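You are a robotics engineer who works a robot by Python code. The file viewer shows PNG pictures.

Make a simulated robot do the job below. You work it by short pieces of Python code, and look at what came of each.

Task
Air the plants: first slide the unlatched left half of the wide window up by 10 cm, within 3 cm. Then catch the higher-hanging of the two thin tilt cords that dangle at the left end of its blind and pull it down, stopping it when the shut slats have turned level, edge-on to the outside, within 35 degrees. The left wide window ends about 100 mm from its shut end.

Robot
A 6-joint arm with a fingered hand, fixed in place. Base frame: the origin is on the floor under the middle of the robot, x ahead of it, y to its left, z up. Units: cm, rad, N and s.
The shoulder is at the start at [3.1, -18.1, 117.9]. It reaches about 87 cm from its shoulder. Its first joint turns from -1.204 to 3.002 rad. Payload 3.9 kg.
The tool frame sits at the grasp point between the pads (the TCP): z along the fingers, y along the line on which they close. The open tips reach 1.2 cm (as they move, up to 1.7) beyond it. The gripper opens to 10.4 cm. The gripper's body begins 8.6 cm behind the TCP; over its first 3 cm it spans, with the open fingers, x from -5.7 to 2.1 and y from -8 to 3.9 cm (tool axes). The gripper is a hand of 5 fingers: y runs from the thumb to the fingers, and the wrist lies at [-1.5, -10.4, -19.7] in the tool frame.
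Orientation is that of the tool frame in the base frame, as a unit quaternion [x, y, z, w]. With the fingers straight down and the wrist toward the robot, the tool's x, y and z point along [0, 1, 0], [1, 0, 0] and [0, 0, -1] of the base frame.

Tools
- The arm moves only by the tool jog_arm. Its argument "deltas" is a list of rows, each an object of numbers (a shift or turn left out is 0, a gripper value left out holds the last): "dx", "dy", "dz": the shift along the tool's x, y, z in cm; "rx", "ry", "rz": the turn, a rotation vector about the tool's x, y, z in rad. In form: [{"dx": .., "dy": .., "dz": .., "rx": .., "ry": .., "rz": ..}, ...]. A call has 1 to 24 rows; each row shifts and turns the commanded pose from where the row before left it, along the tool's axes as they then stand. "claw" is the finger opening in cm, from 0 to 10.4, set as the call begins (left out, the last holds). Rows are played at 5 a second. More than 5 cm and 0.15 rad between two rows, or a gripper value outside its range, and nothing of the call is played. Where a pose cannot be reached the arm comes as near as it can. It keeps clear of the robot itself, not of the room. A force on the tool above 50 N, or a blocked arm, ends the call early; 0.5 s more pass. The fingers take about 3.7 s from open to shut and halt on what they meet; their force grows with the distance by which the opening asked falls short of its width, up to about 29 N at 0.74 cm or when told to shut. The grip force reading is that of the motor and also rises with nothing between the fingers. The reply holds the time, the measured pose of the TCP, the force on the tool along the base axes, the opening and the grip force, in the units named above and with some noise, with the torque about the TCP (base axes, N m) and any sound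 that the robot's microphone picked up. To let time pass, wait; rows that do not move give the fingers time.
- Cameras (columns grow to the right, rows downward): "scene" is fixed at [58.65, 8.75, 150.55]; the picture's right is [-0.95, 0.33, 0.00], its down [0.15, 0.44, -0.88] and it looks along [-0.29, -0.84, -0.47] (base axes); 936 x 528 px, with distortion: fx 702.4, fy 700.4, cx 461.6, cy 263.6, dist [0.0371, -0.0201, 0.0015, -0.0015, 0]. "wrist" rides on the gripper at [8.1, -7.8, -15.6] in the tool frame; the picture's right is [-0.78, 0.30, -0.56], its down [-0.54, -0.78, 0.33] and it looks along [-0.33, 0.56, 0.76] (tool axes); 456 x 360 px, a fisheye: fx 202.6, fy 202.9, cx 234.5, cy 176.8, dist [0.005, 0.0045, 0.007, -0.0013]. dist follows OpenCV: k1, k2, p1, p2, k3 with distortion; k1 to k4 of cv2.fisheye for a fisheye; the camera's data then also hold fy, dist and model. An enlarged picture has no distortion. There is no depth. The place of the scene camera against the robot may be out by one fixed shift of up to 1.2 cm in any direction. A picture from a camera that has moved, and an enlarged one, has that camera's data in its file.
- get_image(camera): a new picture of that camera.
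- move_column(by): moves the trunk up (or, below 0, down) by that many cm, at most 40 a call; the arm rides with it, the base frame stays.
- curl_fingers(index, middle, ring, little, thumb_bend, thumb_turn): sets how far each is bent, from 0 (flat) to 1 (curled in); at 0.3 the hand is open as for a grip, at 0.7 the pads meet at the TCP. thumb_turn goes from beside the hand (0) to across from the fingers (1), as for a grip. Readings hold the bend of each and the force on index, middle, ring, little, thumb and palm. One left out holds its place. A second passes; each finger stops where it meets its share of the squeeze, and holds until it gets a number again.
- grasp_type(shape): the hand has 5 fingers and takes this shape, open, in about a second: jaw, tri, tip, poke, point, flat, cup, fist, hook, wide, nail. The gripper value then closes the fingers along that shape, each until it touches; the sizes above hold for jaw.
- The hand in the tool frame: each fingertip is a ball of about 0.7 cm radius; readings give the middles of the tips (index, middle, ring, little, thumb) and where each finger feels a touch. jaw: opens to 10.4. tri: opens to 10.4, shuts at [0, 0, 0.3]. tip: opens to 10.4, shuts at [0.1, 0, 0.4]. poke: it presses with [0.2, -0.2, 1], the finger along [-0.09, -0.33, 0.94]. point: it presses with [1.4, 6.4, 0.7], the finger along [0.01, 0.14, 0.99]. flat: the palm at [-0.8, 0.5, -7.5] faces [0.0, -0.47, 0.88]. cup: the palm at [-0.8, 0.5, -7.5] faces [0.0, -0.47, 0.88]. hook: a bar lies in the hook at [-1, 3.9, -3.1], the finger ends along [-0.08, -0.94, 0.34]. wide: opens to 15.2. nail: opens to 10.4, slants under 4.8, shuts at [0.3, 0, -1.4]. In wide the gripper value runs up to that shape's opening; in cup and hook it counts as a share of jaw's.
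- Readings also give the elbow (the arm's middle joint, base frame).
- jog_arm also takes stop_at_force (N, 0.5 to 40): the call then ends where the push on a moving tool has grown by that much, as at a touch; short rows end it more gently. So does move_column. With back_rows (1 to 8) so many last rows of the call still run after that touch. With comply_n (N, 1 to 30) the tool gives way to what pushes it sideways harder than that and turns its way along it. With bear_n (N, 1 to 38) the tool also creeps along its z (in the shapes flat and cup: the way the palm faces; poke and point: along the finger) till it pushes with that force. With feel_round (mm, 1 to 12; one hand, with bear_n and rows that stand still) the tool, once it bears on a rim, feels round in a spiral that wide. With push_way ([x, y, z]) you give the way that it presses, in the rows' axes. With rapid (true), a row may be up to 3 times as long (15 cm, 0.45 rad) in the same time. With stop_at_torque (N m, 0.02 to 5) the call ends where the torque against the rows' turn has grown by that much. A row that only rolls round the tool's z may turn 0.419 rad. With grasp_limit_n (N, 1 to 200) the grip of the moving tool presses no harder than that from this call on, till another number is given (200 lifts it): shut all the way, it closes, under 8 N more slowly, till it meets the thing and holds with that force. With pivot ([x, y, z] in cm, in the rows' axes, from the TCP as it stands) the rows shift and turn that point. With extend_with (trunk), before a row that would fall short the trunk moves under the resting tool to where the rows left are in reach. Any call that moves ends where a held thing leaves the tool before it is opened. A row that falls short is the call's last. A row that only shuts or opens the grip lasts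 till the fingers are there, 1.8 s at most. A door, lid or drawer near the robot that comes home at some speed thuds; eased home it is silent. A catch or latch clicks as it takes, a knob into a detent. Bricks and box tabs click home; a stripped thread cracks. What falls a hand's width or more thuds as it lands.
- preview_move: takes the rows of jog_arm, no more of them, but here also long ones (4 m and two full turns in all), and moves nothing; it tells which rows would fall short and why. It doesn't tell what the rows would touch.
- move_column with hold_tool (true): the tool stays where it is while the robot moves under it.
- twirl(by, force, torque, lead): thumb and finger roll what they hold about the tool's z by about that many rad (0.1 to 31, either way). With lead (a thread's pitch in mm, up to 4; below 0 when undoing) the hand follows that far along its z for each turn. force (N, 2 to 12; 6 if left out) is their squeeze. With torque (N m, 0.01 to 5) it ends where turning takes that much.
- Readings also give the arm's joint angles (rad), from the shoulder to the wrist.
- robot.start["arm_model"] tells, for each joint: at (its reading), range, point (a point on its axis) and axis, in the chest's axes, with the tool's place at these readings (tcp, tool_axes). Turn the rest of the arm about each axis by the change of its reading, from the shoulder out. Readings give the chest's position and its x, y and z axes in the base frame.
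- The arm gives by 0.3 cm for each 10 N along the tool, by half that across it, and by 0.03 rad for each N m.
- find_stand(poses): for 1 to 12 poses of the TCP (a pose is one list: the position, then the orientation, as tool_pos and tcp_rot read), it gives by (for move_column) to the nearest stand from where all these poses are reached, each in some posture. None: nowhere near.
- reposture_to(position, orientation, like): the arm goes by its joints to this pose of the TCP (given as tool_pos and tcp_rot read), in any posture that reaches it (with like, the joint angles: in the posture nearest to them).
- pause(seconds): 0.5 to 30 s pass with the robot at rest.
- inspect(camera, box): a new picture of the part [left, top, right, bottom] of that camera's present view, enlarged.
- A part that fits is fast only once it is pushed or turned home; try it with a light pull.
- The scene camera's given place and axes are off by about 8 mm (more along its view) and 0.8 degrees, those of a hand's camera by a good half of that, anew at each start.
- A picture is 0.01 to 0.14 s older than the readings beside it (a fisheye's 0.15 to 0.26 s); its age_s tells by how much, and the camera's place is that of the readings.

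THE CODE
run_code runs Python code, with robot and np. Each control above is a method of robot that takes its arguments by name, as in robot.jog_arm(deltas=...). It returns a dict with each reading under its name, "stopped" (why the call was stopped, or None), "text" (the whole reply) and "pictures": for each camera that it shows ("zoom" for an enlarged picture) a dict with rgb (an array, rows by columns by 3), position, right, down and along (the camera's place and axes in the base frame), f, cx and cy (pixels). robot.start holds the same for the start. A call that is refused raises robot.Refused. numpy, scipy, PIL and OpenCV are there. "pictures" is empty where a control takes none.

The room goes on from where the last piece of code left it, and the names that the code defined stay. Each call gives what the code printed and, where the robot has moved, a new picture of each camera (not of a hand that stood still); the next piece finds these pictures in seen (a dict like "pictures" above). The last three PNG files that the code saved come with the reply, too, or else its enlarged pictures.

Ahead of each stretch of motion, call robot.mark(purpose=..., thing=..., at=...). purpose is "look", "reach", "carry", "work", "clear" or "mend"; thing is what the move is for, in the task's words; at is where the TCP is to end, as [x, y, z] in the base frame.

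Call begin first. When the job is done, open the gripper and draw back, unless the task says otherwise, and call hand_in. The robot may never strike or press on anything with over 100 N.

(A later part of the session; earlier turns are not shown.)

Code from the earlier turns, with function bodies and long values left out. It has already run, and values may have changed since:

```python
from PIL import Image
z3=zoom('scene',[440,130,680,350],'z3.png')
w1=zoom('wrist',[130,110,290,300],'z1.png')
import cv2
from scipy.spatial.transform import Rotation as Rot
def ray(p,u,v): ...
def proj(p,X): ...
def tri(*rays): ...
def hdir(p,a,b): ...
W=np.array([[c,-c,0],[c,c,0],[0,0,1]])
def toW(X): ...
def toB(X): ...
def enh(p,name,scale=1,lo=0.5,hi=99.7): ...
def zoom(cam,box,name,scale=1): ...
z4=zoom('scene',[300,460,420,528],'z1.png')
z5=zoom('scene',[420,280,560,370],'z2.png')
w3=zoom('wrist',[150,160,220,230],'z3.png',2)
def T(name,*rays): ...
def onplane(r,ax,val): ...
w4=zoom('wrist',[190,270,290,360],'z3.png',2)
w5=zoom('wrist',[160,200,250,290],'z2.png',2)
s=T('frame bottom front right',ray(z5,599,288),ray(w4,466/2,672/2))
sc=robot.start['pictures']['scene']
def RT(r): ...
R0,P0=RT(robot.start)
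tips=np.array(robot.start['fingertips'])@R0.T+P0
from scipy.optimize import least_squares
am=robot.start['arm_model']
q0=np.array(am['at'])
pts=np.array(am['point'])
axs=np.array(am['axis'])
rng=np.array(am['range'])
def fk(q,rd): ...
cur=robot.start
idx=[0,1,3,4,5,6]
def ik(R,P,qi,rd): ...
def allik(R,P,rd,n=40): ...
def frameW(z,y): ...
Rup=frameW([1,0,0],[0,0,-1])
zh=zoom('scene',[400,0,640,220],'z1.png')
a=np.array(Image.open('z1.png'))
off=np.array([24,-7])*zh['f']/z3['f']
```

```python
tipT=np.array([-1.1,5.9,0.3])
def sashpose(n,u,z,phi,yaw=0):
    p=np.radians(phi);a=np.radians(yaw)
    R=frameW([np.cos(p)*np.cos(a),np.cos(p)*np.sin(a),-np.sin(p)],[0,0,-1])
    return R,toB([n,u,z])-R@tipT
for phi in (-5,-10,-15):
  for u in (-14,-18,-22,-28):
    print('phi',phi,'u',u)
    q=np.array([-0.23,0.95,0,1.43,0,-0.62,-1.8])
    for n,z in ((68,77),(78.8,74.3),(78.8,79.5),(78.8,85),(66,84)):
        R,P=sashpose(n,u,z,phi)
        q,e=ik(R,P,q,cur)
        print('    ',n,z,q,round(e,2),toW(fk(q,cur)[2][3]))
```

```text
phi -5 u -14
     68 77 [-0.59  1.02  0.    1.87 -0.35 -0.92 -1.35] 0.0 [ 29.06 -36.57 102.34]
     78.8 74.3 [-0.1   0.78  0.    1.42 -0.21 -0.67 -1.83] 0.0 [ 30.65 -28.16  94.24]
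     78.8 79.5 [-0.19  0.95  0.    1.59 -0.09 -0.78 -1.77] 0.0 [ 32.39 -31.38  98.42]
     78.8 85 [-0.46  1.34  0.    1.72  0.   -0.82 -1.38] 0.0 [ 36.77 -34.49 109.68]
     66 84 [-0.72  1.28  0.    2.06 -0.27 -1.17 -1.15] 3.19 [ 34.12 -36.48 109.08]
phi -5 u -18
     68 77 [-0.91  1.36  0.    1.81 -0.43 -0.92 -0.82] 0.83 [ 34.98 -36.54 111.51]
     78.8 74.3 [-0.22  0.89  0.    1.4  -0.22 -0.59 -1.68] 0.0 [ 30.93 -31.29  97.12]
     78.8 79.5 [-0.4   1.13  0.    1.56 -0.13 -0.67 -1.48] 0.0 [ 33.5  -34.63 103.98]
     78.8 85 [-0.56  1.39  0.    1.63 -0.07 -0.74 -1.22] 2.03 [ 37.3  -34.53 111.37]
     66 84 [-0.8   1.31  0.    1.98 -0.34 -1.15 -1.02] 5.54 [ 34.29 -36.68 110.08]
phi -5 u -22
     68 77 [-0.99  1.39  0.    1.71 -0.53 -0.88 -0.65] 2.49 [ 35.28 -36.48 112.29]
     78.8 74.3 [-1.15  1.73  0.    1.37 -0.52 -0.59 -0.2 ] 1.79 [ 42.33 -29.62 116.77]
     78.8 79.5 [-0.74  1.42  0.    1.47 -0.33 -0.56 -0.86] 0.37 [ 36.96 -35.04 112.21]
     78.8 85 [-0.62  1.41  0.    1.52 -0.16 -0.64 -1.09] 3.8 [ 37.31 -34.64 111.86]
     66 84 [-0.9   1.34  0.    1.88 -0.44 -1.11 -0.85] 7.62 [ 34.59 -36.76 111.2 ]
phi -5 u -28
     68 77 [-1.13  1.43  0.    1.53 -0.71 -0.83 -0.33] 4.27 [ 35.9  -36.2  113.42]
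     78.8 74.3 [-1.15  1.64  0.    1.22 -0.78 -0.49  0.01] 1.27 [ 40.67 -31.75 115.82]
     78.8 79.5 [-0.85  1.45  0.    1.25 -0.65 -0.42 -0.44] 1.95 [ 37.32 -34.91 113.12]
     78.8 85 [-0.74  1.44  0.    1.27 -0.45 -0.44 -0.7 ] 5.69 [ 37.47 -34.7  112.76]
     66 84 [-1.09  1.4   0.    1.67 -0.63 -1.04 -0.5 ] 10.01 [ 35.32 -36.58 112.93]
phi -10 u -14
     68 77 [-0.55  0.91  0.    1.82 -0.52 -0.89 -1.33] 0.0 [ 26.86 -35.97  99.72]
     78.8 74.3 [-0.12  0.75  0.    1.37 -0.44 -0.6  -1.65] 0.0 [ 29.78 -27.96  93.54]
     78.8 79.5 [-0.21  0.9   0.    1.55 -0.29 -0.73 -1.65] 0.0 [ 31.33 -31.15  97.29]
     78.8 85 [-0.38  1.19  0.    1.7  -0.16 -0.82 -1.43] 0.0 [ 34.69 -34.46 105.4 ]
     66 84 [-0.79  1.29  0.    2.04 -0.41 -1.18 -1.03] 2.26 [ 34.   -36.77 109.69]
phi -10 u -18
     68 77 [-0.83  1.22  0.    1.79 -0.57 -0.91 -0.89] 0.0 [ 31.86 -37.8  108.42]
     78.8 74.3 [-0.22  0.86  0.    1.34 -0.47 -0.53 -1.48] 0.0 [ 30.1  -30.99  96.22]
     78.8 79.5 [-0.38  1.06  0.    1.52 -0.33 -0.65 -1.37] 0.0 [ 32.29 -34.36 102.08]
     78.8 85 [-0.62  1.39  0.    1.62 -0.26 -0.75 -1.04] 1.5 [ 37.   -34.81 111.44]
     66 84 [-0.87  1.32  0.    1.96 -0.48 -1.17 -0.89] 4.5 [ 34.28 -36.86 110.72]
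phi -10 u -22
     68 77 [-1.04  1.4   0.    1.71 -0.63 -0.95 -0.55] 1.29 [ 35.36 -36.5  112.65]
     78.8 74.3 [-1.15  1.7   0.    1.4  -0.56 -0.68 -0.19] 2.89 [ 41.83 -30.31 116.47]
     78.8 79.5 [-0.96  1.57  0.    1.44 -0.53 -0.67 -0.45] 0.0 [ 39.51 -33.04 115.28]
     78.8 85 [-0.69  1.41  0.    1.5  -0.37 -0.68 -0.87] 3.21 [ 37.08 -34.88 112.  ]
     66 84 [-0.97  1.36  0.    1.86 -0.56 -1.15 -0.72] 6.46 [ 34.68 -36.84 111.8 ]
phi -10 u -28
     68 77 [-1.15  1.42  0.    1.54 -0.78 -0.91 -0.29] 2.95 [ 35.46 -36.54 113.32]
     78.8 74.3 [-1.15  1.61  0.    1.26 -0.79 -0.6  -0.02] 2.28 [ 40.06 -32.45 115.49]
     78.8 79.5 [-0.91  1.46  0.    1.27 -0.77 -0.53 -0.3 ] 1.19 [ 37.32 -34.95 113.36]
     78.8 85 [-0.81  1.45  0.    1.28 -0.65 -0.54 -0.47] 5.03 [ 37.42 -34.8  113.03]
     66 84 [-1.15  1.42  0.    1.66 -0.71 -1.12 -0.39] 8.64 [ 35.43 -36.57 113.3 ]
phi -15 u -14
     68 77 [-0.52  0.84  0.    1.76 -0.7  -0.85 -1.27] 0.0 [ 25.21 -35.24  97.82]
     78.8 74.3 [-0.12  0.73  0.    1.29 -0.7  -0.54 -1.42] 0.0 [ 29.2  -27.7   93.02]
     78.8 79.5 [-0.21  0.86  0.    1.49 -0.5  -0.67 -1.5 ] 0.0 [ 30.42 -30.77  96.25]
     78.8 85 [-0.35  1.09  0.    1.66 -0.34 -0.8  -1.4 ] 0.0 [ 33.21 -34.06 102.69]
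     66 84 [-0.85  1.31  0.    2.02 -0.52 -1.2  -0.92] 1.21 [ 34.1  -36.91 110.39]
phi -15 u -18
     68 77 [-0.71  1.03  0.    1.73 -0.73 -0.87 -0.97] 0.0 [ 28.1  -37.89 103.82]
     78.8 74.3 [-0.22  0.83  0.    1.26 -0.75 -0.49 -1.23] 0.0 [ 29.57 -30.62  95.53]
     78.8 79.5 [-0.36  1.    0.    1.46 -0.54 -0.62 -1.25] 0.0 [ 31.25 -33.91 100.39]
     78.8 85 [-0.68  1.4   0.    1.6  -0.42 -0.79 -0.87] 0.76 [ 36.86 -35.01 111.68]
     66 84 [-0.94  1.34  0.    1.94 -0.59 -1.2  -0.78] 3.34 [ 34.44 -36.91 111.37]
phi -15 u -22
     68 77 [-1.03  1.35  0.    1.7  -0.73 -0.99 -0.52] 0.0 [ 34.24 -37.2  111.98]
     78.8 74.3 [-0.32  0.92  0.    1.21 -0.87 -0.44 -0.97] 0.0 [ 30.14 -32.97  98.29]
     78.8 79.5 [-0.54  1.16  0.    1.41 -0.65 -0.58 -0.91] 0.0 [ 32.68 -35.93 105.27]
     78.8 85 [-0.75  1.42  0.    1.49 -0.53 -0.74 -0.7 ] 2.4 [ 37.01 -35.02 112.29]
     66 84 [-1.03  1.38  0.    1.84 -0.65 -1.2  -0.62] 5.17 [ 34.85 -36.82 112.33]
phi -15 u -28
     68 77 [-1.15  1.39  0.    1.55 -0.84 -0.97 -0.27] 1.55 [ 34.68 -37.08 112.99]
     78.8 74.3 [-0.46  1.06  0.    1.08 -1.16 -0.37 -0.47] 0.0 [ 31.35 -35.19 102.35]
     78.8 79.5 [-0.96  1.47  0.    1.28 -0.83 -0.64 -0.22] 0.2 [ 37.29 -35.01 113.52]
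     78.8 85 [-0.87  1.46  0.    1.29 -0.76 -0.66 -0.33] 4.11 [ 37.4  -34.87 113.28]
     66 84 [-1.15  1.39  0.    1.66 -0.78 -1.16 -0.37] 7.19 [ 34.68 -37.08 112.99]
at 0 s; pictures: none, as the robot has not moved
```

```python
axn=np.array([a/np.linalg.norm(a) if np.linalg.norm(a)>0 else a for a in axs])
def rod(a,t):
    K=np.array([[0,-a[2],a[1]],[a[2],0,-a[0]],[-a[1],a[0],0]]);return np.eye(3)+np.sin(t)*K+(1-np.cos(t))*K@K
TA=Rot.from_matrix(np.array(am['tool_axes']).T).as_matrix();TC=np.array(am['tcp'])
def fkj(q,rd):
    R=np.array(rd['chest axes']).T.copy();t=np.array(rd['chest position'],float);J=[];A=[]
    for i in range(7):
        J.append(R@pts[i]+t);A.append(R@axn[i])
        if i==2: continue
        Ri=rod(axn[i],q[i]-q0[i]);t=t+R@(pts[i]-Ri@pts[i]);R=R@Ri
    P=R@TC+t;J=np.array(J);A=np.array(A)
    Jac=np.vstack([np.cross(A[idx],P-J[idx]).T,30*A[idx].T])
    return R@TA,P,J,Jac
def logR(M):
    v=np.array([M[2,1]-M[1,2],M[0,2]-M[2,0],M[1,0]-M[0,1]])/2;s=np.linalg.norm(v);c_=(np.trace(M)-1)/2
    return v*np.arctan2(s,c_)/s if s>1e-9 else v
def ik(R,P,qi,rd,it=40):
    q=np.array(qi,float)
    for k in range(it):
        R2,P2,_,Jac=fkj(q,rd)
        e=np.r_[P-P2,30*logR(R@R2.T)];en=np.linalg.norm(e)
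        if en<0.005: break
        dq=np.linalg.solve(Jac.T@Jac+min(en,5)*0.3*np.eye(6),Jac.T@e)
        m=np.abs(dq).max()
        if m>0.5: dq*=0.5/m
        q[idx]+=dq;q=np.clip(q,rng[:,0],rng[:,1])
    return q,en
def cond(q,rd):
    Jac=fkj(q,rd)[3];return np.linalg.svd(Jac,compute_uv=False)[-1]*np.sign(np.linalg.det(Jac))
def trunk(dz): return {'chest axes':cur['chest axes'],'chest position':np.array(cur['chest position'])+[0,0,dz]}
print('start',cond(cur['joint angles'],cur))
import time;t0=time.time()
for dz in (15,-25):
  rd=trunk(dz)
  for phi in (-8,):
   for u in (-18,-23,-28):
    print('dz',dz,'phi',phi,'u',u)
    for n,z in ((68,77),(78.8,74.3),(78.8,85),(68,84)):
        R,P=sashpose(n,u,z,phi)
        for q in allik(R,P,rd,16): print('    ',n,z,q,round(cond(q,rd),1))
  for yaw in (0,20,40):
    a=np.radians(yaw)
    Rc=frameW([np.cos(a),np.sin(a),0],[np.sin(a),-np.cos(a),0])
    for q in allik(Rc,toB([68.9,1.1,108]),rd,20): print('  cord',yaw,q,round(cond(q,rd),1))
print(time.time()-t0)
```

```text
start 2.0460122266918126
dz 15 phi -8 u -18
     68 77 [-0.34  0.83  0.    1.5   2.66  0.64  1.69] 9.3
     68 77 [-0.32  0.62  0.    1.19 -1.07 -0.45 -1.02] -4.5
     78.8 74.3 [0.14 0.73 0.   0.85 2.65 0.24 1.46] 3.8
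     78.8 74.3 [ 0.19  0.69  0.    0.51 -2.18 -0.16 -0.03] -1.8
     78.8 85 [-0.13  0.75  0.    1.18 -0.53 -0.43 -1.52] -5.0
     68 84 [-0.5   1.1   0.    1.73  2.83  0.83  1.81] 8.9
     68 84 [-0.49  0.77  0.    1.52 -0.72 -0.63 -1.23] -6.8
dz 15 phi -8 u -23
     68 77 [-0.43  0.9   0.    1.46  2.6   0.58  1.86] 8.6
     68 77 [-0.4   0.72  0.    1.13 -1.22 -0.41 -0.72] -4.0
     78.8 74.3 [ 0.17  0.77  0.    0.48 -2.65 -0.15  0.5 ] -2.0
     78.8 74.3 [0.11 0.78 0.   0.78 2.55 0.16 1.61] 2.7
     78.8 85 [-0.23  0.85  0.    1.1  -0.67 -0.32 -1.24] -3.3
     68 84 [-0.66  1.22  0.    1.7   2.76  0.79  2.05] 7.3
     68 84 [-0.63  0.91  0.    1.46 -0.82 -0.59 -0.91] -6.1
dz 15 phi -8 u -28
     68 77 [-0.51  0.96  0.    1.4   2.49  0.53  2.06] 7.6
     68 77 [-0.47  0.81  0.    1.04 -1.45 -0.37 -0.36] -3.8
     78.8 74.3 [0.1  0.79 0.   0.7  2.15 0.09 2.02] 1.4
     78.8 85 [-0.31  0.97  0.    0.96 -1.13 -0.19 -0.63] -1.6
     68 84 [-0.8   1.31  0.    1.65  2.65  0.77  2.31] 6.0
     68 84 [-0.77  1.03  0.    1.36 -0.98 -0.55 -0.56] -5.7
  cord 0 [ 0.26  0.31  0.    1.82  1.93  1.52 -0.42] 11.5
  cord 20 [ 0.05  0.58  0.    1.99  2.27  1.34 -0.33] 10.2
  cord 40 [-0.16  0.93  0.    2.03  2.5   1.1  -0.06] 9.3
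dz -25 phi -8 u -18
dz -25 phi -8 u -23
dz -25 phi -8 u -28
  cord 0 [ 1.05  0.44  0.    2.05  2.1   1.74 -1.39] 9.8
  cord 0 [ 1.08  0.23  0.    1.66 -1.22 -1.53  2.05] -13.5
  cord 20 [ 0.99  0.87  0.    2.15  2.84  1.83 -1.14] 7.1
  cord 20 [ 1.    0.38  0.    1.93 -0.75 -1.54  1.9 ] -11.2
  cord 20 [-0.04  2.29  0.    2.2   0.57 -1.6  -2.64] 7.5
  cord 40 [ 0.82  1.41  0.    2.08 -2.74  1.45 -0.71] 4.4
  cord 40 [ 0.82  0.8   0.    2.14 -0.11 -1.56  2.13] -4.6
  cord 40 [ 0.26  2.27  0.    2.03 -2.49  1.09  0.14] -5.0
3.355839490890503
at 0 s; pictures: none, as the robot has not moved
```

```python
def pinchpose(n,u,z,phi,yaw=0):
    p=np.radians(phi);a=np.radians(yaw)
    R=frameW([np.cos(p)*np.cos(a),np.cos(p)*np.sin(a),-np.sin(p)],[0,0,1])
    return R,toB([n,u,z])
for dz in (0,-12,-25):
  rd=trunk(dz)
  for phi in (15,25):
   for u in (-20,-28):
    print('A dz',dz,'phi',phi,'u',u)
    for n,z in ((68,78),(78.6,75.6),(78.6,86)):
        R,P=pinchpose(n,u,z,phi)
        for q in allik(R,P,rd,16):
            if q[4]>0: print('    ',n,z,q,round(cond(q,rd),1))
for dz in (0,):
  rd=trunk(dz)
  for phi in (50,60):
   for u in (-28,):
    print('B dz',dz,'phi',phi,'u',u)
    for n,z in ((68,78),(78.6,74.3),(78.6,85)):
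        R,P=pinchpose(n,u,z,phi);P=P-R@np.array([-1,10.6,-2])
        for q in allik(R,P,rd,16): print('    ',n,z,q,round(cond(q,rd),1))
```

```text
A dz 0 phi 15 u -20
     68 78 [-0.36  0.7   0.    1.46  1.46  1.13 -0.67] 7.3
     78.6 75.6 [ 0.23  0.58  0.    0.65  0.97  1.01 -0.21] 2.2
A dz 0 phi 15 u -28
     68 78 [-0.45  0.79  0.    1.33  1.48  1.19 -0.46] 6.6
     78.6 86 [-0.31  1.    0.    1.26  1.66  1.03 -0.48] 5.5
A dz 0 phi 25 u -20
     68 78 [-0.49  0.86  0.    1.64  1.8   1.1  -0.83] 8.0
     78.6 75.6 [-0.02  0.72  0.    1.09  1.45  0.79 -0.58] 4.6
     78.6 86 [-0.33  1.11  0.    1.54  2.07  0.97 -0.85] 7.2
A dz 0 phi 25 u -28
     68 78 [-0.62  0.97  0.    1.52  1.8   1.15 -0.58] 7.2
     78.6 75.6 [-0.04  0.77  0.    0.89  1.28  0.81 -0.27] 3.3
A dz -12 phi 15 u -20
     68 78 [-0.79  1.34  0.    1.9   2.08  1.59 -0.77] 4.2
     78.6 75.6 [-0.25  0.98  0.    1.45  1.77  1.02 -0.76] 6.7
A dz -12 phi 15 u -28
A dz -12 phi 25 u -20
     78.6 75.6 [-0.39  1.19  0.    1.58  2.14  1.02 -0.85] 6.8
A dz -12 phi 25 u -28
     78.6 75.6 [-0.61  1.32  0.    1.46  2.13  1.09 -0.54] 4.9
A dz -25 phi 15 u -20
A dz -25 phi 15 u -28
A dz -25 phi 25 u -20
A dz -25 phi 25 u -28
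B dz 0 phi 50 u -28
     68 78 [-0.75  0.9   0.    1.3  -1.38 -0.81  2.82] -7.6
     68 78 [-0.8   1.06  0.    1.7   2.2   0.98 -0.74] 8.4
     78.6 85 [-0.72  1.17  0.    1.24 -1.14 -0.7   2.83] -5.9
     78.6 85 [-0.79  1.41  0.    1.59  2.48  0.92 -0.63] 4.8
B dz 0 phi 60 u -28
     68 78 [-0.99  1.11  0.    1.5  -1.05 -0.81  2.75] -6.4
     68 78 [-1.04  1.41  0.    1.82  2.52  1.07 -0.6 ] 4.8
     78.6 74.3 [-0.41  0.93  0.    0.98 -1.5  -0.37  2.89] -3.6
     78.6 74.3 [-0.45  1.07  0.    1.35  2.48  0.52 -1.  ] 7.3
at 0 s; pictures: none, as the robot has not moved
```

```python
rng_true=rng.copy()
rng[4]=[-4,4]
for dz in (0,7,15):
  rd=trunk(dz)
  for phi,tp in ((-10,[-1.1,5.9,.3]),(-17,[-1.1,6.9,.2]),(-25,[-1.1,8.3,-.3])):
   tipT=np.array(tp)
   for u,yaw in ((-16,0),(-22,0),(-16,12),(-22,12)):
    s='dz %d phi %d u %d yaw %d'%(dz,phi,u,yaw)
    q=np.array([-0.3,0.9,0,1.4,2.4,0.7,1.8])
    for n,z in ((78.8,74.3),(78.8,85),(68,84)):
        R,P=sashpose(n,u,z,phi,yaw)
        q,e=ik(R,P,q,rd)
        s+=' | %s %.1f %s'%(q[idx],cond(q,rd),'' if e<.05 else 'X')
    print(s)
rng[:]=rng_true
```

```text
dz 0 phi -10 u -16 yaw 0 | [-0.18  1.1   1.47  3.08  0.66  1.46] 8.2  | [-0.54  1.71  1.7   3.26  0.79  2.02] 0.7 X | [-0.55  1.54  2.11  3.08  1.13  2.02] 3.4 X
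dz 0 phi -10 u -22 yaw 0 | [-0.35  1.24  1.43  3.02  0.56  1.73] 6.1  | [-0.91  1.98  1.71  2.97  0.8   2.68] -3.3 X | [-0.94  1.98  2.16  2.87  1.29  2.68] -1.1 X
dz 0 phi -10 u -16 yaw 12 | [-0.3   1.2   1.42  3.05  0.38  1.54] 4.5  | [-0.74  1.85  1.75  2.79  0.66  2.54] -1.7 X | [-0.86  1.88  2.15  2.76  1.1   2.54] -0.5 X
dz 0 phi -10 u -22 yaw 12 | [-0.48  1.32  1.41  2.75  0.35  2.01] 3.8  | [-0.73  1.72  2.02  2.09  0.72  2.99] -0.5 X | [-0.86  1.47  2.29  2.22  0.99  2.52] 2.9 X
dz 0 phi -17 u -16 yaw 0 | [-0.22  1.06  1.53  2.82  0.71  1.65] 9.4  | [-0.64  1.76  1.77  3.07  0.95  2.25] 0.1 X | [-1.15  2.29  2.1   3.1   1.56  2.92] -4.4 X
dz 0 phi -17 u -22 yaw 0 | [-0.38  1.19  1.5   2.75  0.66  1.92] 7.5  | [-0.95  1.98  1.77  2.88  1.02  2.74] -3.2 X | [-1.03  1.99  2.15  2.82  1.53  2.69] -1.2 X
dz 0 phi -17 u -16 yaw 12 | [-0.34  1.16  1.51  2.67  0.48  1.87] 6.4  | [-0.84  1.89  1.82  2.64  0.91  2.68] -2.2 X | [-0.97  1.91  2.18  2.62  1.36  2.6 ] -0.7 X
dz 0 phi -17 u -22 yaw 12 | [-0.51  1.26  1.47  2.43  0.48  2.25] 6.0  | [-0.58  1.41  1.89  2.3   0.57  2.51] 3.8 X | [-0.8   1.36  2.15  2.31  1.04  2.32] 4.3 X
dz 0 phi -25 u -16 yaw 0 | [-0.24  1.    1.57  2.55  0.77  1.81] 9.6  | [-0.6   1.64  1.82  2.88  1.07  2.23] 1.8  | [-0.84  1.71  2.17  2.76  1.5   2.38] 1.6 X
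dz 0 phi -25 u -22 yaw 0 | [-0.39  1.12  1.54  2.49  0.75  2.06] 8.5  | [-1.15  2.16  1.71  2.92  1.36  2.96] -5.5 X | [-1.15  2.16  2.14  2.83  1.9   2.87] -2.5 X
dz 0 phi -25 u -16 yaw 12 | [-0.36  1.09  1.55  2.34  0.58  2.09] 7.7  | [-1.15  2.17  1.77  2.68  1.33  2.99] -5.7 X | [-1.15  2.22  2.15  2.64  1.9   2.83] -3.1 X
dz 0 phi -25 u -22 yaw 12 | [-0.51  1.17  1.49  2.17  0.6   2.4 ] 6.7  | [-1.15  2.08  1.8   2.48  1.41  3.  ] -4.5 X | [-1.15  2.08  2.19  2.37  2.01  2.71] -2.1 X
dz 7 phi -10 u -16 yaw 0 | [-0.05  0.89  1.24  2.91  0.5   1.39] 7.9  | [-0.26  1.25  1.56  3.16  0.72  1.56] 6.7  | [-0.69  1.5   1.96  2.97  1.07  2.12] 3.7 
dz 7 phi -10 u -22 yaw 0 | [-0.15  0.98  1.2   2.87  0.41  1.55] 6.4  | [-0.53  1.46  1.53  3.05  0.65  1.97] 3.6  | [-1.15  2.08  1.91  2.92  1.28  2.92] -3.6 X
dz 7 phi -10 u -16 yaw 12 | [-0.11  0.96  1.16  3.    0.21  1.29] 3.2  | [-0.44  1.4   1.54  3.02  0.48  1.8 ] 3.5  | [-1.15  1.97  1.96  2.73  1.16  2.77] -2.4 X
dz 7 phi -10 u -22 yaw 12 | [-0.2   1.02  1.13  2.73  0.14  1.66] 2.6  | [-0.8   1.62  1.54  2.63  0.56  2.51] 1.0 X | [-0.86  1.49  1.99  2.39  0.89  2.51] 3.2 X
dz 7 phi -17 u -16 yaw 0 | [-0.08  0.84  1.31  2.59  0.54  1.64] 7.8  | [-0.29  1.21  1.62  2.91  0.79  1.73] 7.5  | [-0.66  1.37  1.99  2.78  1.15  2.07] 5.2 
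dz 7 phi -17 u -22 yaw 0 | [-0.18  0.92  1.26  2.52  0.48  1.84] 7.0  | [-0.54  1.4   1.6   2.83  0.76  2.1 ] 4.7  | [-1.09  1.78  1.94  2.78  1.3   2.65] 0.2 X
dz 7 phi -17 u -16 yaw 12 | [-0.15  0.9   1.27  2.43  0.31  1.82] 4.8  | [-0.48  1.36  1.61  2.72  0.59  2.04] 4.8  | [-1.02  1.71  1.97  2.6   1.17  2.54] 0.8 X
dz 7 phi -17 u -22 yaw 12 | [-0.24  0.95  1.23  2.13  0.28  2.2 ] 3.7  | [-0.81  1.56  1.58  2.49  0.71  2.57] 2.0  | [-0.9   1.44  1.97  2.31  1.04  2.49] 3.7 X
dz 7 phi -25 u -16 yaw 0 | [-0.1   0.77  1.34  2.26  0.6   1.87] 7.0  | [-0.31  1.15  1.67  2.66  0.86  1.86] 8.4  | [-0.64  1.23  2.01  2.56  1.2   2.04] 6.4 
dz 7 phi -25 u -22 yaw 0 | [-0.19  0.85  1.29  2.18  0.57  2.08] 6.3  | [-0.53  1.32  1.64  2.61  0.87  2.17] 6.0  | [-0.94  1.51  1.96  2.57  1.32  2.44] 3.3 
dz 7 phi -25 u -16 yaw 12 | [-0.17  0.82  1.3   1.97  0.41  2.18] 4.4  | [-0.49  1.28  1.65  2.46  0.7   2.18] 6.3  | [-0.9   1.47  1.98  2.41  1.17  2.39] 3.5 
dz 7 phi -25 u -22 yaw 12 | [-0.25  0.86  1.22  1.71  0.41  2.52] 3.5  | [-0.73  1.43  1.6   2.31  0.79  2.54] 4.0  | [-1.15  1.76  1.9   2.42  1.42  2.78] -0.1 X
dz 15 phi -10 u -16 yaw 0 | [0.16 0.68 0.88 2.49 0.29 1.56] 4.0  | [-0.1   0.96  1.34  2.98  0.56  1.4 ] 8.4  | [-0.44  1.01  1.74  2.78  0.85  1.74] 10.0 
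dz 15 phi -10 u -22 yaw 0 | [0.11 0.74 0.82 2.36 0.2  1.77] 2.8  | [-0.22  1.07  1.3   2.94  0.47  1.59] 6.8  | [-0.61  1.15  1.71  2.71  0.81  2.01] 8.2 
dz 15 phi -10 u -16 yaw 12 | [0.13 0.72 0.84 2.22 0.05 1.79] 1.2  | [-0.18  1.04  1.27  3.03  0.28  1.36] 4.0  | [-0.57  1.12  1.73  2.64  0.65  1.91] 7.9 
dz 15 phi -10 u -22 yaw 12 | [0.1  0.65 0.74 0.87 0.14 3.  ] 0.1 X | [-0.11  0.85  1.03  0.98  0.07  3.  ] -0.2 X | [-0.74  1.23  1.68  2.45  0.66  2.25] 6.9 
dz 15 phi -17 u -16 yaw 0 | [0.13 0.62 0.92 2.04 0.37 1.96] 3.4  | [-0.13  0.92  1.4   2.69  0.61  1.62] 9.0  | [-0.45  0.93  1.77  2.55  0.88  1.82] 10.3 
dz 15 phi -17 u -22 yaw 0 | [0.09 0.67 0.85 1.83 0.32 2.24] 2.4  | [-0.25  1.02  1.36  2.62  0.55  1.84] 8.2  | [-0.61  1.06  1.73  2.5   0.87  2.07] 9.1 
dz 15 phi -17 u -16 yaw 12 | [0.12 0.59 0.82 1.19 0.24 2.72] 1.0  | [-0.22  0.99  1.37  2.55  0.37  1.8 ] 5.8  | [-0.58  1.03  1.74  2.39  0.7   2.03] 9.1 
dz 15 phi -17 u -22 yaw 12 | [0.22 0.58 0.42 0.44 0.45 3.  ] 0.7 X | [-0.33  1.06  1.33  2.29  0.35  2.16] 5.0  | [-0.73  1.12  1.69  2.24  0.72  2.32] 7.9 
dz 15 phi -25 u -16 yaw 0 | [0.14 0.54 0.87 1.58 0.48 2.34] 2.8  | [-0.16  0.85  1.44  2.38  0.66  1.83] 8.2  | [-0.46  0.83  1.77  2.3   0.92  1.91] 9.6 
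dz 15 phi -25 u -22 yaw 0 | [0.12 0.58 0.76 1.36 0.48 2.63] 2.0  | [-0.27  0.95  1.4   2.32  0.64  2.04] 7.6  | [-0.59  0.95  1.73  2.26  0.93  2.14] 9.0 
dz 15 phi -25 u -16 yaw 12 | [0.19 0.52 0.62 0.74 0.49 3.  ] 1.4 X | [-0.25  0.92  1.41  2.15  0.46  2.1 ] 5.7  | [-0.57  0.93  1.74  2.12  0.75  2.15] 8.1 
dz 15 phi -25 u -22 yaw 12 | [0.18 0.56 0.45 0.53 0.59 3.  ] 0.9 X | [-0.34  0.97  1.34  1.94  0.47  2.41] 4.8  | [-0.7   1.01  1.68  2.    0.79  2.4 ] 7.4
at 0 s; pictures: none, as the robot has not moved
```

```python
tipT=np.array([-1.1,6.6,0.3])
handpts=np.array([[0.6,6.5,.8],[-1.1,7.4,1],[-2.8,7,.8],[-5,6.5,-1.5],[5.5,2,-4],[0,-6,1],[2.4,4,-8],[-5.8,4,-8],[8.1,-7.8,-15.6],[10,-9,-16],[-1.5,-10.4,-19.7]])
def pathinfo(qs,rds,step=1):
    for q,rd in list(zip(qs,rds))[::step]:
        R,P,J,_=fkj(q,rd);H=(handpts@R.T+P)@W.T
        print(q[idx],'tcp',toW(P),'maxn %.1f'%H[:,0].max(),'minz %.1f'%H[:,2].min(),'wr',toW(J[5]),'c %.1f'%cond(q,rd))
for dz in (0,5):
    rd=trunk(dz)
    R,P=sashpose(66,-19,77,-16)
    qg,e=ik(R,P,[-0.5,1.1,0,1.9,2.5,1,2],rd);print(qg,e)
    qs_=np.array(cur['joint angles'])
    pathinfo([qs_+(qg-qs_)*s for s in np.linspace(0,1,11)],[rd]*11)
print(robot.find_stand(poses=[list(sashpose(n,-21,z,-16)[1])+list(Rot.from_matrix(sashpose(n,-21,z,-16)[0]).as_quat()) for n,z in ((68,76),(78.8,74.3),(78.8,85),(68,84))]))
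```

```text
[-0.91  1.6   0.    2.02  2.78  1.26  2.39] 0.00010594909511040943
[ 0.81  1.79  1.87  1.8  -1.59  0.28] tcp [ 59.74  -9.79 125.52] maxn 67.9 minz 124.5 wr [ 53.38 -18.2  145.25] c 2.0
[ 0.64  1.77  1.88  1.9  -1.31  0.5 ] tcp [ 60.32  -1.61 121.92] maxn 68.6 minz 120.6 wr [ 56.64 -14.34 139.95] c 1.4
[ 0.47  1.75  1.9   2.   -1.02  0.71] tcp [ 60.25   5.18 118.69] maxn 68.9 minz 116.4 wr [ 58.96 -11.29 133.78] c 0.8
[ 0.29  1.73  1.91  2.1  -0.74  0.92] tcp [ 60.44  10.22 115.83] maxn 68.6 minz 111.9 wr [ 60.25  -9.14 127.04] c 0.1
[ 0.12  1.71  1.93  2.19 -0.45  1.13] tcp [ 61.58  13.23 112.93] maxn 68.9 minz 106.8 wr [ 60.46  -7.96 120.01] c -0.5
[-0.05  1.7   1.94  2.29 -0.16  1.34] tcp [ 63.77  13.92 109.36] maxn 70.4 minz 101.7 wr [ 59.59  -7.75 113.01] c -0.8
[-0.22  1.68  1.96  2.39  0.12  1.55] tcp [ 66.51  12.01 104.66] maxn 71.7 minz 96.1 wr [ 57.69  -8.47 106.35] c -0.4
[-0.4   1.66  1.98  2.49  0.41  1.76] tcp [68.84  7.33 98.84] maxn 73.1 minz 90.3 wr [ 54.84 -10.05 100.29] c 0.4
[-0.57  1.64  1.99  2.59  0.69  1.97] tcp [69.65 -0.01 92.55] maxn 73.1 minz 84.9 wr [ 51.17 -12.37  95.07] c 1.3
[-0.74  1.62  2.01  2.68  0.98  2.18] tcp [68.09 -9.49 86.92] maxn 71.0 minz 80.0 wr [ 46.85 -15.27  90.88] c 2.0
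[-0.91  1.6   2.02  2.78  1.26  2.39] tcp [ 63.89 -20.1   83.26] maxn 66.9 minz 76.4 wr [ 42.05 -18.6   87.86] c 2.5
[-0.67  1.16  0.    1.9   2.61  1.02  2.04] 1.4199547090799403e-05
[ 0.81  1.79  1.87  1.8  -1.59  0.28] tcp [ 59.74  -9.79 130.52] maxn 67.9 minz 129.5 wr [ 53.38 -18.2  150.25] c 2.0
[ 0.66  1.73  1.87  1.88 -1.33  0.46] tcp [ 60.66  -1.61 126.74] maxn 69.0 minz 125.4 wr [ 57.15 -14.65 144.58] c 1.0
[ 0.52  1.66  1.87  1.96 -1.07  0.64] tcp [ 60.83   5.14 123.46] maxn 69.6 minz 121.5 wr [ 59.88 -11.81 138.04] c -0.0
[ 0.37  1.6   1.87  2.05 -0.81  0.81] tcp [ 61.18  10.1  120.66] maxn 69.7 minz 117.2 wr [ 61.47  -9.79 130.89] c -1.0
[ 0.22  1.54  1.88  2.13 -0.55  0.99] tcp [ 62.38  13.02 117.87] maxn 69.7 minz 112.3 wr [ 61.88  -8.65 123.44] c -1.7
[ 0.07  1.47  1.88  2.21 -0.28  1.16] tcp [ 64.6   13.64 114.43] maxn 71.5 minz 107.2 wr [ 61.09  -8.4  115.98] c -1.5
[-0.07  1.41  1.88  2.29 -0.02  1.34] tcp [ 67.37  11.74 109.74] maxn 72.9 minz 100.7 wr [ 59.14  -9.04 108.81] c 0.1
[-0.22  1.35  1.89  2.37  0.24  1.51] tcp [ 69.76   7.2  103.62] maxn 74.7 minz 94.2 wr [ 56.13 -10.49 102.19] c 2.5
[-0.37  1.29  1.89  2.45  0.5   1.69] tcp [70.59  0.05 96.46] maxn 74.8 minz 87.9 wr [ 52.17 -12.65  96.37] c 4.9
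[-0.52  1.22  1.89  2.53  0.76  1.87] tcp [68.82 -9.3  89.23] maxn 72.1 minz 82.1 wr [ 47.42 -15.4   91.54] c 6.7
[-0.67  1.16  1.9   2.61  1.02  2.04] tcp [ 63.89 -20.1   83.26] maxn 66.9 minz 76.4 wr [ 42.05 -18.6   87.86] c 7.6
{'stopped': None, 'text': 'by: 10.0', 'by': 10.0, 'pictures': {}}
at 0 s; pictures: scene, wrist
```

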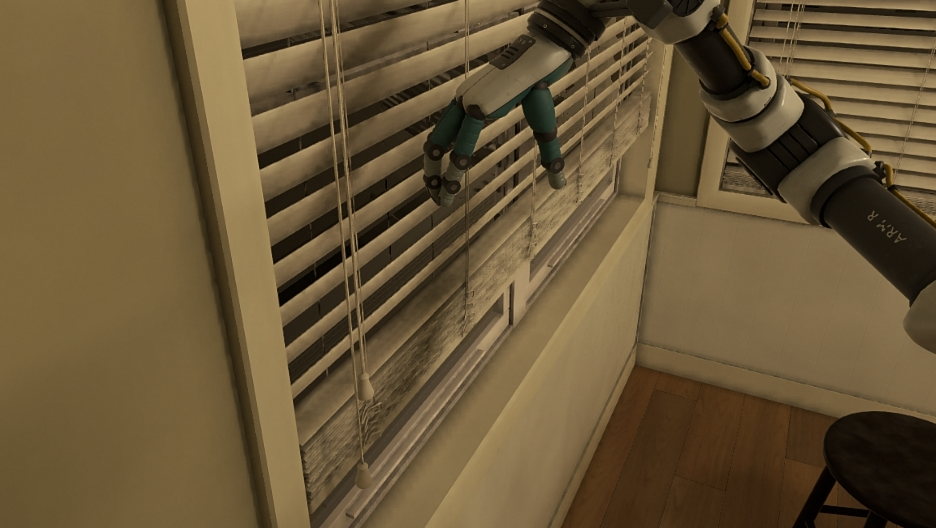

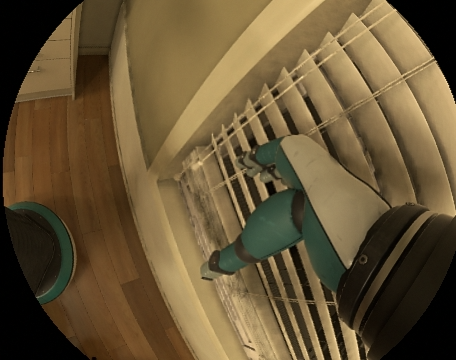

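```python
from scipy.optimize import minimize
from scipy.special import comb
def bez(C,s):
    n=len(C)-1
    return np.array([comb(n,k)*s**k*(1-s)**(n-k) for k in range(n+1)]).T@np.array(C)
# saddle conditioning as function of q5,q4
for q4 in (1.9,2.2,2.4):
  for q5 in (0.8,1.2,1.6,2.0,2.4,2.8):
    print(q4,q5,[round(max(cond([0,q2,0,q4,q5,q6,0],cur) for q2 in np.arange(1.0,2.3,.1)),1) for q6 in (-1.2,-.8,-.5,-.3,-.1,.1,.3,.6)], [round(max(cond([0,q2,0,q4,q5,q6,0],cur) for q6 in np.arange(-1.6,1.2,.1)),1) for q2 in (1.3,1.5,1.7,1.9)])
for q5 in (1.2,1.8,2.4):
  print('q5',q5)
  for q2 in np.arange(1.1,2.3,.15):
    print('%.2f'%q2,np.array([cond([0,q2,0,2.2,q5,q6,0],cur) for q6 in np.arange(-1.6,1.3,.2)]).round(1))
```

```text
1.9 0.8 [np.float64(9.0), np.float64(9.4), np.float64(7.0), np.float64(4.7), np.float64(2.3), np.float64(-0.1), np.float64(0.7), np.float64(2.4)] [np.float64(0.9), np.float64(1.2), np.float64(3.7), np.float64(6.3)]
1.9 1.2 [np.float64(8.0), np.float64(7.6), np.float64(5.8), np.float64(4.0), np.float64(1.9), np.float64(-0.1), np.float64(1.6), np.float64(3.5)] [np.float64(2.0), np.float64(0.2), np.float64(2.9), np.float64(5.6)]
1.9 1.6 [np.float64(6.9), np.float64(5.9), np.float64(4.3), np.float64(2.7), np.float64(0.9), np.float64(1.0), np.float64(2.9), np.float64(5.0)] [np.float64(3.4), np.float64(1.1), np.float64(1.5), np.float64(3.9)]
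1.9 2.0 [np.float64(5.8), np.float64(4.5), np.float64(2.9), np.float64(1.5), np.float64(-0.2), np.float64(2.0), np.float64(4.1), np.float64(6.7)] [np.float64(5.3), np.float64(2.3), np.float64(0.4), np.float64(2.9)]
1.9 2.4 [np.float64(4.9), np.float64(3.5), np.float64(2.1), np.float64(0.8), np.float64(-0.2), np.float64(2.3), np.float64(4.7), np.float64(8.1)] [np.float64(6.0), np.float64(3.3), np.float64(0.5), np.float64(2.0)]
1.9 2.8 [np.float64(4.4), np.float64(3.2), np.float64(2.0), np.float64(0.9), np.float64(-0.5), np.float64(1.8), np.float64(4.4), np.float64(8.0)] [np.float64(6.4), np.float64(3.9), np.float64(1.1), np.float64(1.3)]
2.2 0.8 [np.float64(7.7), np.float64(8.1), np.float64(6.3), np.float64(4.3), np.float64(2.3), np.float64(0.2), np.float64(-0.1), np.float64(1.3)] [np.float64(0.1), np.float64(1.6), np.float64(3.5), np.float64(5.5)]
2.2 1.2 [np.float64(6.9), np.float64(7.1), np.float64(5.9), np.float64(4.0), np.float64(2.0), np.float64(-0.0), np.float64(1.1), np.float64(2.7)] [np.float64(1.3), np.float64(0.5), np.float64(2.6), np.float64(4.8)]
2.2 1.6 [np.float64(5.8), np.float64(5.3), np.float64(4.1), np.float64(2.7), np.float64(0.8), np.float64(1.1), np.float64(2.9), np.float64(4.8)] [np.float64(2.9), np.float64(0.9), np.float64(1.2), np.float64(3.2)]
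2.2 2.0 [np.float64(4.5), np.float64(3.5), np.float64(2.2), np.float64(1.0), np.float64(0.0), np.float64(2.1), np.float64(4.1), np.float64(6.9)] [np.float64(4.5), np.float64(2.2), np.float64(-0.0), np.float64(2.0)]
2.2 2.4 [np.float64(3.3), np.float64(2.2), np.float64(1.0), np.float64(-0.0), np.float64(0.1), np.float64(2.2), np.float64(4.3), np.float64(7.1)] [np.float64(5.3), np.float64(3.2), np.float64(1.0), np.float64(0.9)]
2.2 2.8 [np.float64(2.6), np.float64(1.7), np.float64(0.8), np.float64(0.0), np.float64(-0.5), np.float64(1.6), np.float64(3.7), np.float64(6.6)] [np.float64(5.7), np.float64(3.8), np.float64(1.7), np.float64(0.1)]
2.4 0.8 [np.float64(6.5), np.float64(6.6), np.float64(5.4), np.float64(3.9), np.float64(2.2), np.float64(0.4), np.float64(-0.8), np.float64(0.4)] [np.float64(0.2), np.float64(1.8), np.float64(3.3), np.float64(4.8)]
2.4 1.2 [np.float64(5.8), np.float64(6.1), np.float64(5.7), np.float64(3.9), np.float64(2.1), np.float64(0.2), np.float64(0.6), np.float64(1.9)] [np.float64(0.7), np.float64(0.7), np.float64(2.3), np.float64(4.0)]
2.4 1.6 [np.float64(4.6), np.float64(4.4), np.float64(3.7), np.float64(2.5), np.float64(0.8), np.float64(1.0), np.float64(2.8), np.float64(4.2)] [np.float64(2.4), np.float64(0.8), np.float64(0.9), np.float64(2.5)]
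2.4 2.0 [np.float64(3.2), np.float64(2.5), np.float64(1.5), np.float64(0.4), np.float64(0.3), np.float64(2.1), np.float64(4.0), np.float64(6.3)] [np.float64(3.8), np.float64(2.1), np.float64(0.3), np.float64(1.2)]
2.4 2.4 [np.float64(2.0), np.float64(1.1), np.float64(0.1), np.float64(-0.7), np.float64(0.3), np.float64(2.1), np.float64(3.8), np.float64(6.0)] [np.float64(4.6), np.float64(3.1), np.float64(1.3), np.float64(0.1)]
2.4 2.8 [np.float64(1.3), np.float64(0.6), np.float64(-0.0), np.float64(-0.5), np.float64(-0.4), np.float64(1.4), np.float64(3.2), np.float64(5.4)] [np.float64(5.1), np.float64(3.6), np.float64(2.1), np.float64(0.4)]
q5 1.2
1.10 [-3.2 -3.4 -3.6 -3.9 -4.2 -4.5 -4.7 -3.1 -1.3  0.2  1.4  2.2  2.7  2.9  3.1]
1.25 [-1.9 -2.  -2.1 -2.3 -2.5 -2.7 -2.8 -2.5 -1.2 -0.   0.8  1.2  1.5  1.7  1.8]
1.40 [-0.5 -0.5 -0.6 -0.7 -0.8 -0.9 -1.  -1.1 -0.9 -0.4 -0.1  0.1  0.3  0.3  0.4]
1.55 [ 0.9  0.9  0.9  0.9  0.9  0.9  0.7  0.4 -0.2 -0.8 -1.  -1.  -1.  -1.  -1. ]
1.70 [ 2.4  2.4  2.4  2.5  2.6  2.6  2.4  1.7  0.3 -1.  -1.8 -2.2 -2.3 -2.3 -2.3]
1.85 [ 3.8  3.8  3.9  4.   4.1  4.2  3.9  2.4  0.7 -1.1 -2.5 -3.3 -3.6 -3.6 -3.6]
2.00 [ 5.2  5.2  5.3  5.4  5.6  5.8  4.8  2.8  0.9 -1.  -2.8 -4.1 -4.8 -5.  -5. ]
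2.15 [ 6.4  6.5  6.6  6.7  6.8  6.7  4.9  3.   1.  -1.  -2.9 -4.7 -5.8 -6.2 -6.3]
q5 1.8
1.10 [-4.8 -4.7 -4.8 -4.8 -4.7 -4.3 -3.1 -1.3  0.7  2.6  4.5  5.5  5.5  5.4  5.2]
1.25 [-3.5 -3.5 -3.5 -3.5 -3.5 -3.4 -2.7 -1.3  0.6  2.6  4.5  4.4  4.2  4.   3.9]
1.40 [-2.3 -2.2 -2.2 -2.2 -2.2 -2.2 -2.  -1.2  0.4  2.2  2.8  2.8  2.7  2.6  2.5]
1.55 [-0.9 -0.9 -0.9 -0.9 -0.9 -0.9 -0.9 -0.7 -0.   0.8  1.   1.   1.   1.   0.9]
1.70 [ 0.5  0.5  0.5  0.4  0.4  0.4  0.2 -0.  -0.6 -1.  -0.9 -0.8 -0.7 -0.7 -0.6]
1.85 [ 2.1  2.   1.9  1.8  1.7  1.6  1.2  0.5 -0.8 -2.4 -2.8 -2.7 -2.5 -2.3 -2.2]
2.00 [ 3.6  3.4  3.3  3.1  2.9  2.6  2.   0.8 -0.8 -2.7 -4.5 -4.5 -4.3 -4.  -3.8]
2.15 [ 5.2  5.   4.7  4.4  4.   3.4  2.4  0.9 -0.8 -2.7 -4.5 -5.9 -5.9 -5.7 -5.3]
q5 2.4
1.10 [-6.1 -5.9 -5.6 -5.3 -4.8 -4.  -2.7 -0.9  1.   2.9  4.8  6.3  7.1  7.1  6.9]
1.25 [-5.  -4.8 -4.6 -4.3 -4.  -3.3 -2.4 -1.   0.6  2.3  3.8  5.   5.6  5.7  5.6]
1.40 [-3.8 -3.6 -3.5 -3.3 -3.1 -2.7 -2.  -1.   0.2  1.5  2.7  3.6  4.1  4.2  4.2]
1.55 [-2.5 -2.4 -2.4 -2.3 -2.2 -2.  -1.6 -1.  -0.2  0.6  1.5  2.1  2.4  2.6  2.7]
1.70 [-1.1 -1.1 -1.2 -1.2 -1.2 -1.2 -1.1 -1.  -0.7 -0.3  0.1  0.5  0.8  0.9  1. ]
1.85 [ 0.4  0.2  0.1 -0.1 -0.2 -0.4 -0.7 -0.9 -1.2 -1.3 -1.3 -1.2 -1.  -0.8 -0.6]
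2.00 [ 2.   1.7  1.4  1.1  0.8  0.4 -0.2 -0.8 -1.6 -2.3 -2.8 -3.  -2.8 -2.6 -2.3]
2.15 [ 3.7  3.3  2.8  2.4  1.8  1.2  0.3 -0.7 -2.  -3.3 -4.4 -4.8 -4.7 -4.4 -4. ]
at 0 s; pictures: none, as the robot has not moved
```

```python
handpts=np.array([[0.6,6.8,0,.8],[-1.1,7.2,.3,.9],[-2.8,7.1,0,.9],[-4.5,6.6,-2,.9],[4.5,1,-4,1.5],[3,-1,-7,2],[1.3,3,-7.5,1.3],[-4.6,3,-8,1.3],[8.1,-8.5,-17,3.5],[-1.5,-5.5,-14.5,3.5],[-1.5,-10.4,-19.7,5.5]])
def clearance(H,r):
    n,u,z=H.T
    d_cord=np.sqrt((n-68.9)**2+np.maximum(np.abs(u-1.8)-.7,0)**2+np.maximum(94-z,0)**2)-1
    d_left=np.hypot(np.maximum(68.8-n,0),np.maximum(8.5-u,0))+np.minimum(68.8-n,0)*(u>8.5)
    d_blind=np.hypot(np.maximum(72-n,0),np.maximum(92.9-z,0))+np.minimum(72-n,0)*(z>92.9)
    d_sill=np.hypot(np.maximum(68.8-n,0),np.maximum(z-71.8,0))+np.minimum(68.8-n,0)*(z<71.8)
    return np.array([(d-r).min() for d in (d_cord,d_left,d_blind,d_sill)])
def clrq(q,rd):
    R,P,J,_=fkj(q,rd);H=np.vstack([handpts[:,:3]@R.T+P,J[3],J[4]+(J[4]-J[3])*2.05])@W.T
    return clearance(H,np.r_[handpts[:,3],6,5]),P
def jpath(qa,qb,rd,n=21):
    o=[clrq(np.array(qa)+(np.array(qb)-qa)*s,rd) for s in np.linspace(0,1,n)]
    C=np.array([x[0] for x in o]);P=np.array([x[1] for x in o])
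    d=P[-1]-P[0];t=np.clip((P-P[0])@d/(d@d),0,1)
    dev=np.linalg.norm(P-P[0]-t[:,None]*d,axis=1).max()
    return C.min(0),dev,np.linalg.norm(np.diff(P,axis=0),axis=1).sum(),P
qs_=np.array(cur['joint angles'])
print(clrq(qs_,cur)[0])
tipT=np.array([-1.1,7.0,0.25])
res=[]
Rs,Ps=sashpose(72,-18,75.5,-20)
for n in (50,54,58,62):
  for u in (-16,-10,-4,2,8):
    for z in (72,78,84):
      for phi,yaw in ((-20,0),(-20,15),(-5,15),(-10,30)):
       for roll in (0,40,80):
        R,P=sashpose(n,u,z,phi,yaw)
        R=R@rod(np.array([0,.6,.8]),-np.radians(roll));P=toB([n,u,z])-R@tipT
        q,e=ik(R,P,[-0.5,0.9,0,2,2.4,1.1,1.8],cur)
        if e>.05 or q[4]>2.8 or cond(q,cur)<4: continue
        cl,dev,L,_=jpath(qs_,q,cur,13)
        res.append((n,u,z,phi,yaw,roll,cl.min(),dev,L+np.linalg.norm(P-Ps),cond(q,cur),*q[idx]))
res=np.array(res);print(len(res))
g=res[res[:,6]>3]
print(g[np.argsort(g[:,7])][:15]);print(g[np.argsort(g[:,8])][:10])
```

```text
[ 5.44 13.06  3.52 52.62]
359
[]
[]
at 0 s; pictures: none, as the robot has not moved
```

```python
print(res[np.argsort(-res[:,6])][:12])
g=res[res[:,6]>1]
print(g[np.argsort(g[:,7])][:10])
```

```text
[[ 54.     2.    72.   -10.    30.     0.     0.37  23.4   94.96   8.39  -0.56   0.9    2.18   2.75   0.74   1.35]
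 [ 54.    -4.    78.   -10.    30.    80.     0.36  21.15  92.98   4.05  -0.89   1.41   2.37   2.56   1.06   0.55]
 [ 58.   -10.    72.    -5.    15.    40.     0.35  25.08  90.08   6.14  -0.72   1.24   2.16   2.79   0.99   1.13]
 [ 62.    -4.    84.   -20.    15.    40.     0.34  24.63  85.14   4.9   -0.58   1.34   2.32   2.73   1.23   1.12]
 [ 50.     2.    78.   -10.    30.     0.     0.33  24.06  95.08   5.72  -0.67   1.12   2.45   2.74   1.01   1.51]
 [ 58.   -10.    72.    -5.    15.     0.     0.32  26.17  89.15   5.    -0.78   1.35   2.16   2.78   1.01   1.96]
 [ 54.   -10.    72.    -5.    15.     0.     0.29  26.95  93.54   5.28  -0.85   1.29   2.26   2.71   1.1    1.94]
 [ 58.    -4.    72.   -10.    30.    40.     0.26  21.92  89.53   6.93  -0.67   1.12   2.11   2.61   0.71   1.01]
 [ 54.    -4.    72.   -10.    30.    40.     0.24  22.32  93.36   7.21  -0.75   1.06   2.2    2.54   0.78   0.99]
 [ 58.   -10.    72.    -5.    15.    80.     0.24  24.08  93.64   7.19  -0.7    1.15   2.14   2.76   0.96   0.36]
 [ 50.   -10.    72.    -5.    15.     0.     0.23  27.6   98.2    5.73  -0.9    1.19   2.34   2.62   1.14   1.88]
 [ 54.   -10.    72.    -5.    15.    40.     0.23  25.71  94.19   6.31  -0.79   1.18   2.25   2.71   1.06   1.12]]
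[]
at 0 s; pictures: none, as the robot has not moved
```

```python
def full(x):
    q=np.zeros(7);q[idx]=x;return q
def cost(x,show=False):
    qa=full(x[:6]);qb=full(x[6:])
    c1,d1,L1,P1=jpath(qs_,qa,cur,9);c2,d2,L2,P2=jpath(qa,qb,cur,11);c3,d3,L3,P3=jpath(qb,qstand,cur,5)
    cm=min(cond(qs_+(qa-qs_)*s,cur) for s in (.25,.5,.75,1))
    JL=np.linalg.norm(qa-qs_)+np.linalg.norm(qb-qa)+np.linalg.norm(qstand-qb)
    J=L1+L2+L3+15*JL+1.0*d2+20*(max(0,3.4-c1.min())**2+max(0,4.5-c1[:2].min())**2+max(0,5-c2.min())**2+max(0,1.9-cm)**2*5+max(0,4.5-cond(qb,cur))**2)
    if show: print(c1,c2,c3,d1,d2,d3,L1,L2,L3,cm,JL)
    return J
Rs,Ps=sashpose(68,-17,76.5,-20)
qstand,e=ik(Rs,Ps,[-0.5,0.9,0,2,2.4,1.1,1.8],cur);print(qstand,e,cond(qstand,cur))
bnds=[(-1.0,2),(0,2.3),(0.5,2.38),(0.5,2.72),(-1.8,1.8),(-2.8,2.8)]*2
t0=time.time()
o=minimize(cost,[-0.1,1.95,2.3,1.7,-0.7,1.2,-0.7,1.25,2.1,2.6,1.1,2.0],bounds=bnds,method='L-BFGS-B',options={'maxiter':60})
print(o.x,o.fun,time.time()-t0);cost(o.x,True)
qa=full(o.x[:6]);qb=full(o.x[6:])
for A,B in ((qs_,qa),(qa,qb),(qb,qstand)):
    pathinfo([A+(B-A)*s for s in np.linspace(0,1,6)],[cur]*6);print()
```

```text
[-0.67  1.29  0.    1.97  2.66  1.14  2.08] 0.0001531537244949419 5.97268320210448
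[ 0.04  2.06  1.88  2.26 -1.32  0.68 -0.53  1.27  2.12  1.96  0.39  1.36] 147.8370977488652 7.005683183670044
[ 4.45 10.12  3.52 30.49] [ 4.96  5.64  5.95 14.12] [5.16 4.28 7.85 3.68] 1.1340899571443495 3.9736301326343257 3.799742472192122 21.28787474986646 25.34867142751686 30.399728624604442 2.5335986660919136 4.441142305275764
Traceback (most recent call last):
  File "code18", line 19, in <module>
    pathinfo([A+(B-A)*s for s in np.linspace(0,1,6)],[cur]*6);print()
    ~~~~~~~~^^^^^^^^^^^^^^^^^^^^^^^^^^^^^^^^^^^^^^^^^^^^^^^^^
  File "code14", line 5, in pathinfo
    R,P,J,_=fkj(q,rd);H=(handpts@R.T+P)@W.T
                         ~~~~~~~^~~~
ValueError: matmul: Input operand 1 has a mismatch in its core dimension 0, with gufunc signature (n?,k),(k,m?)->(n?,m?) (size 3 is different from 4)
at 0 s; pictures: none, as the robot has not moved
```

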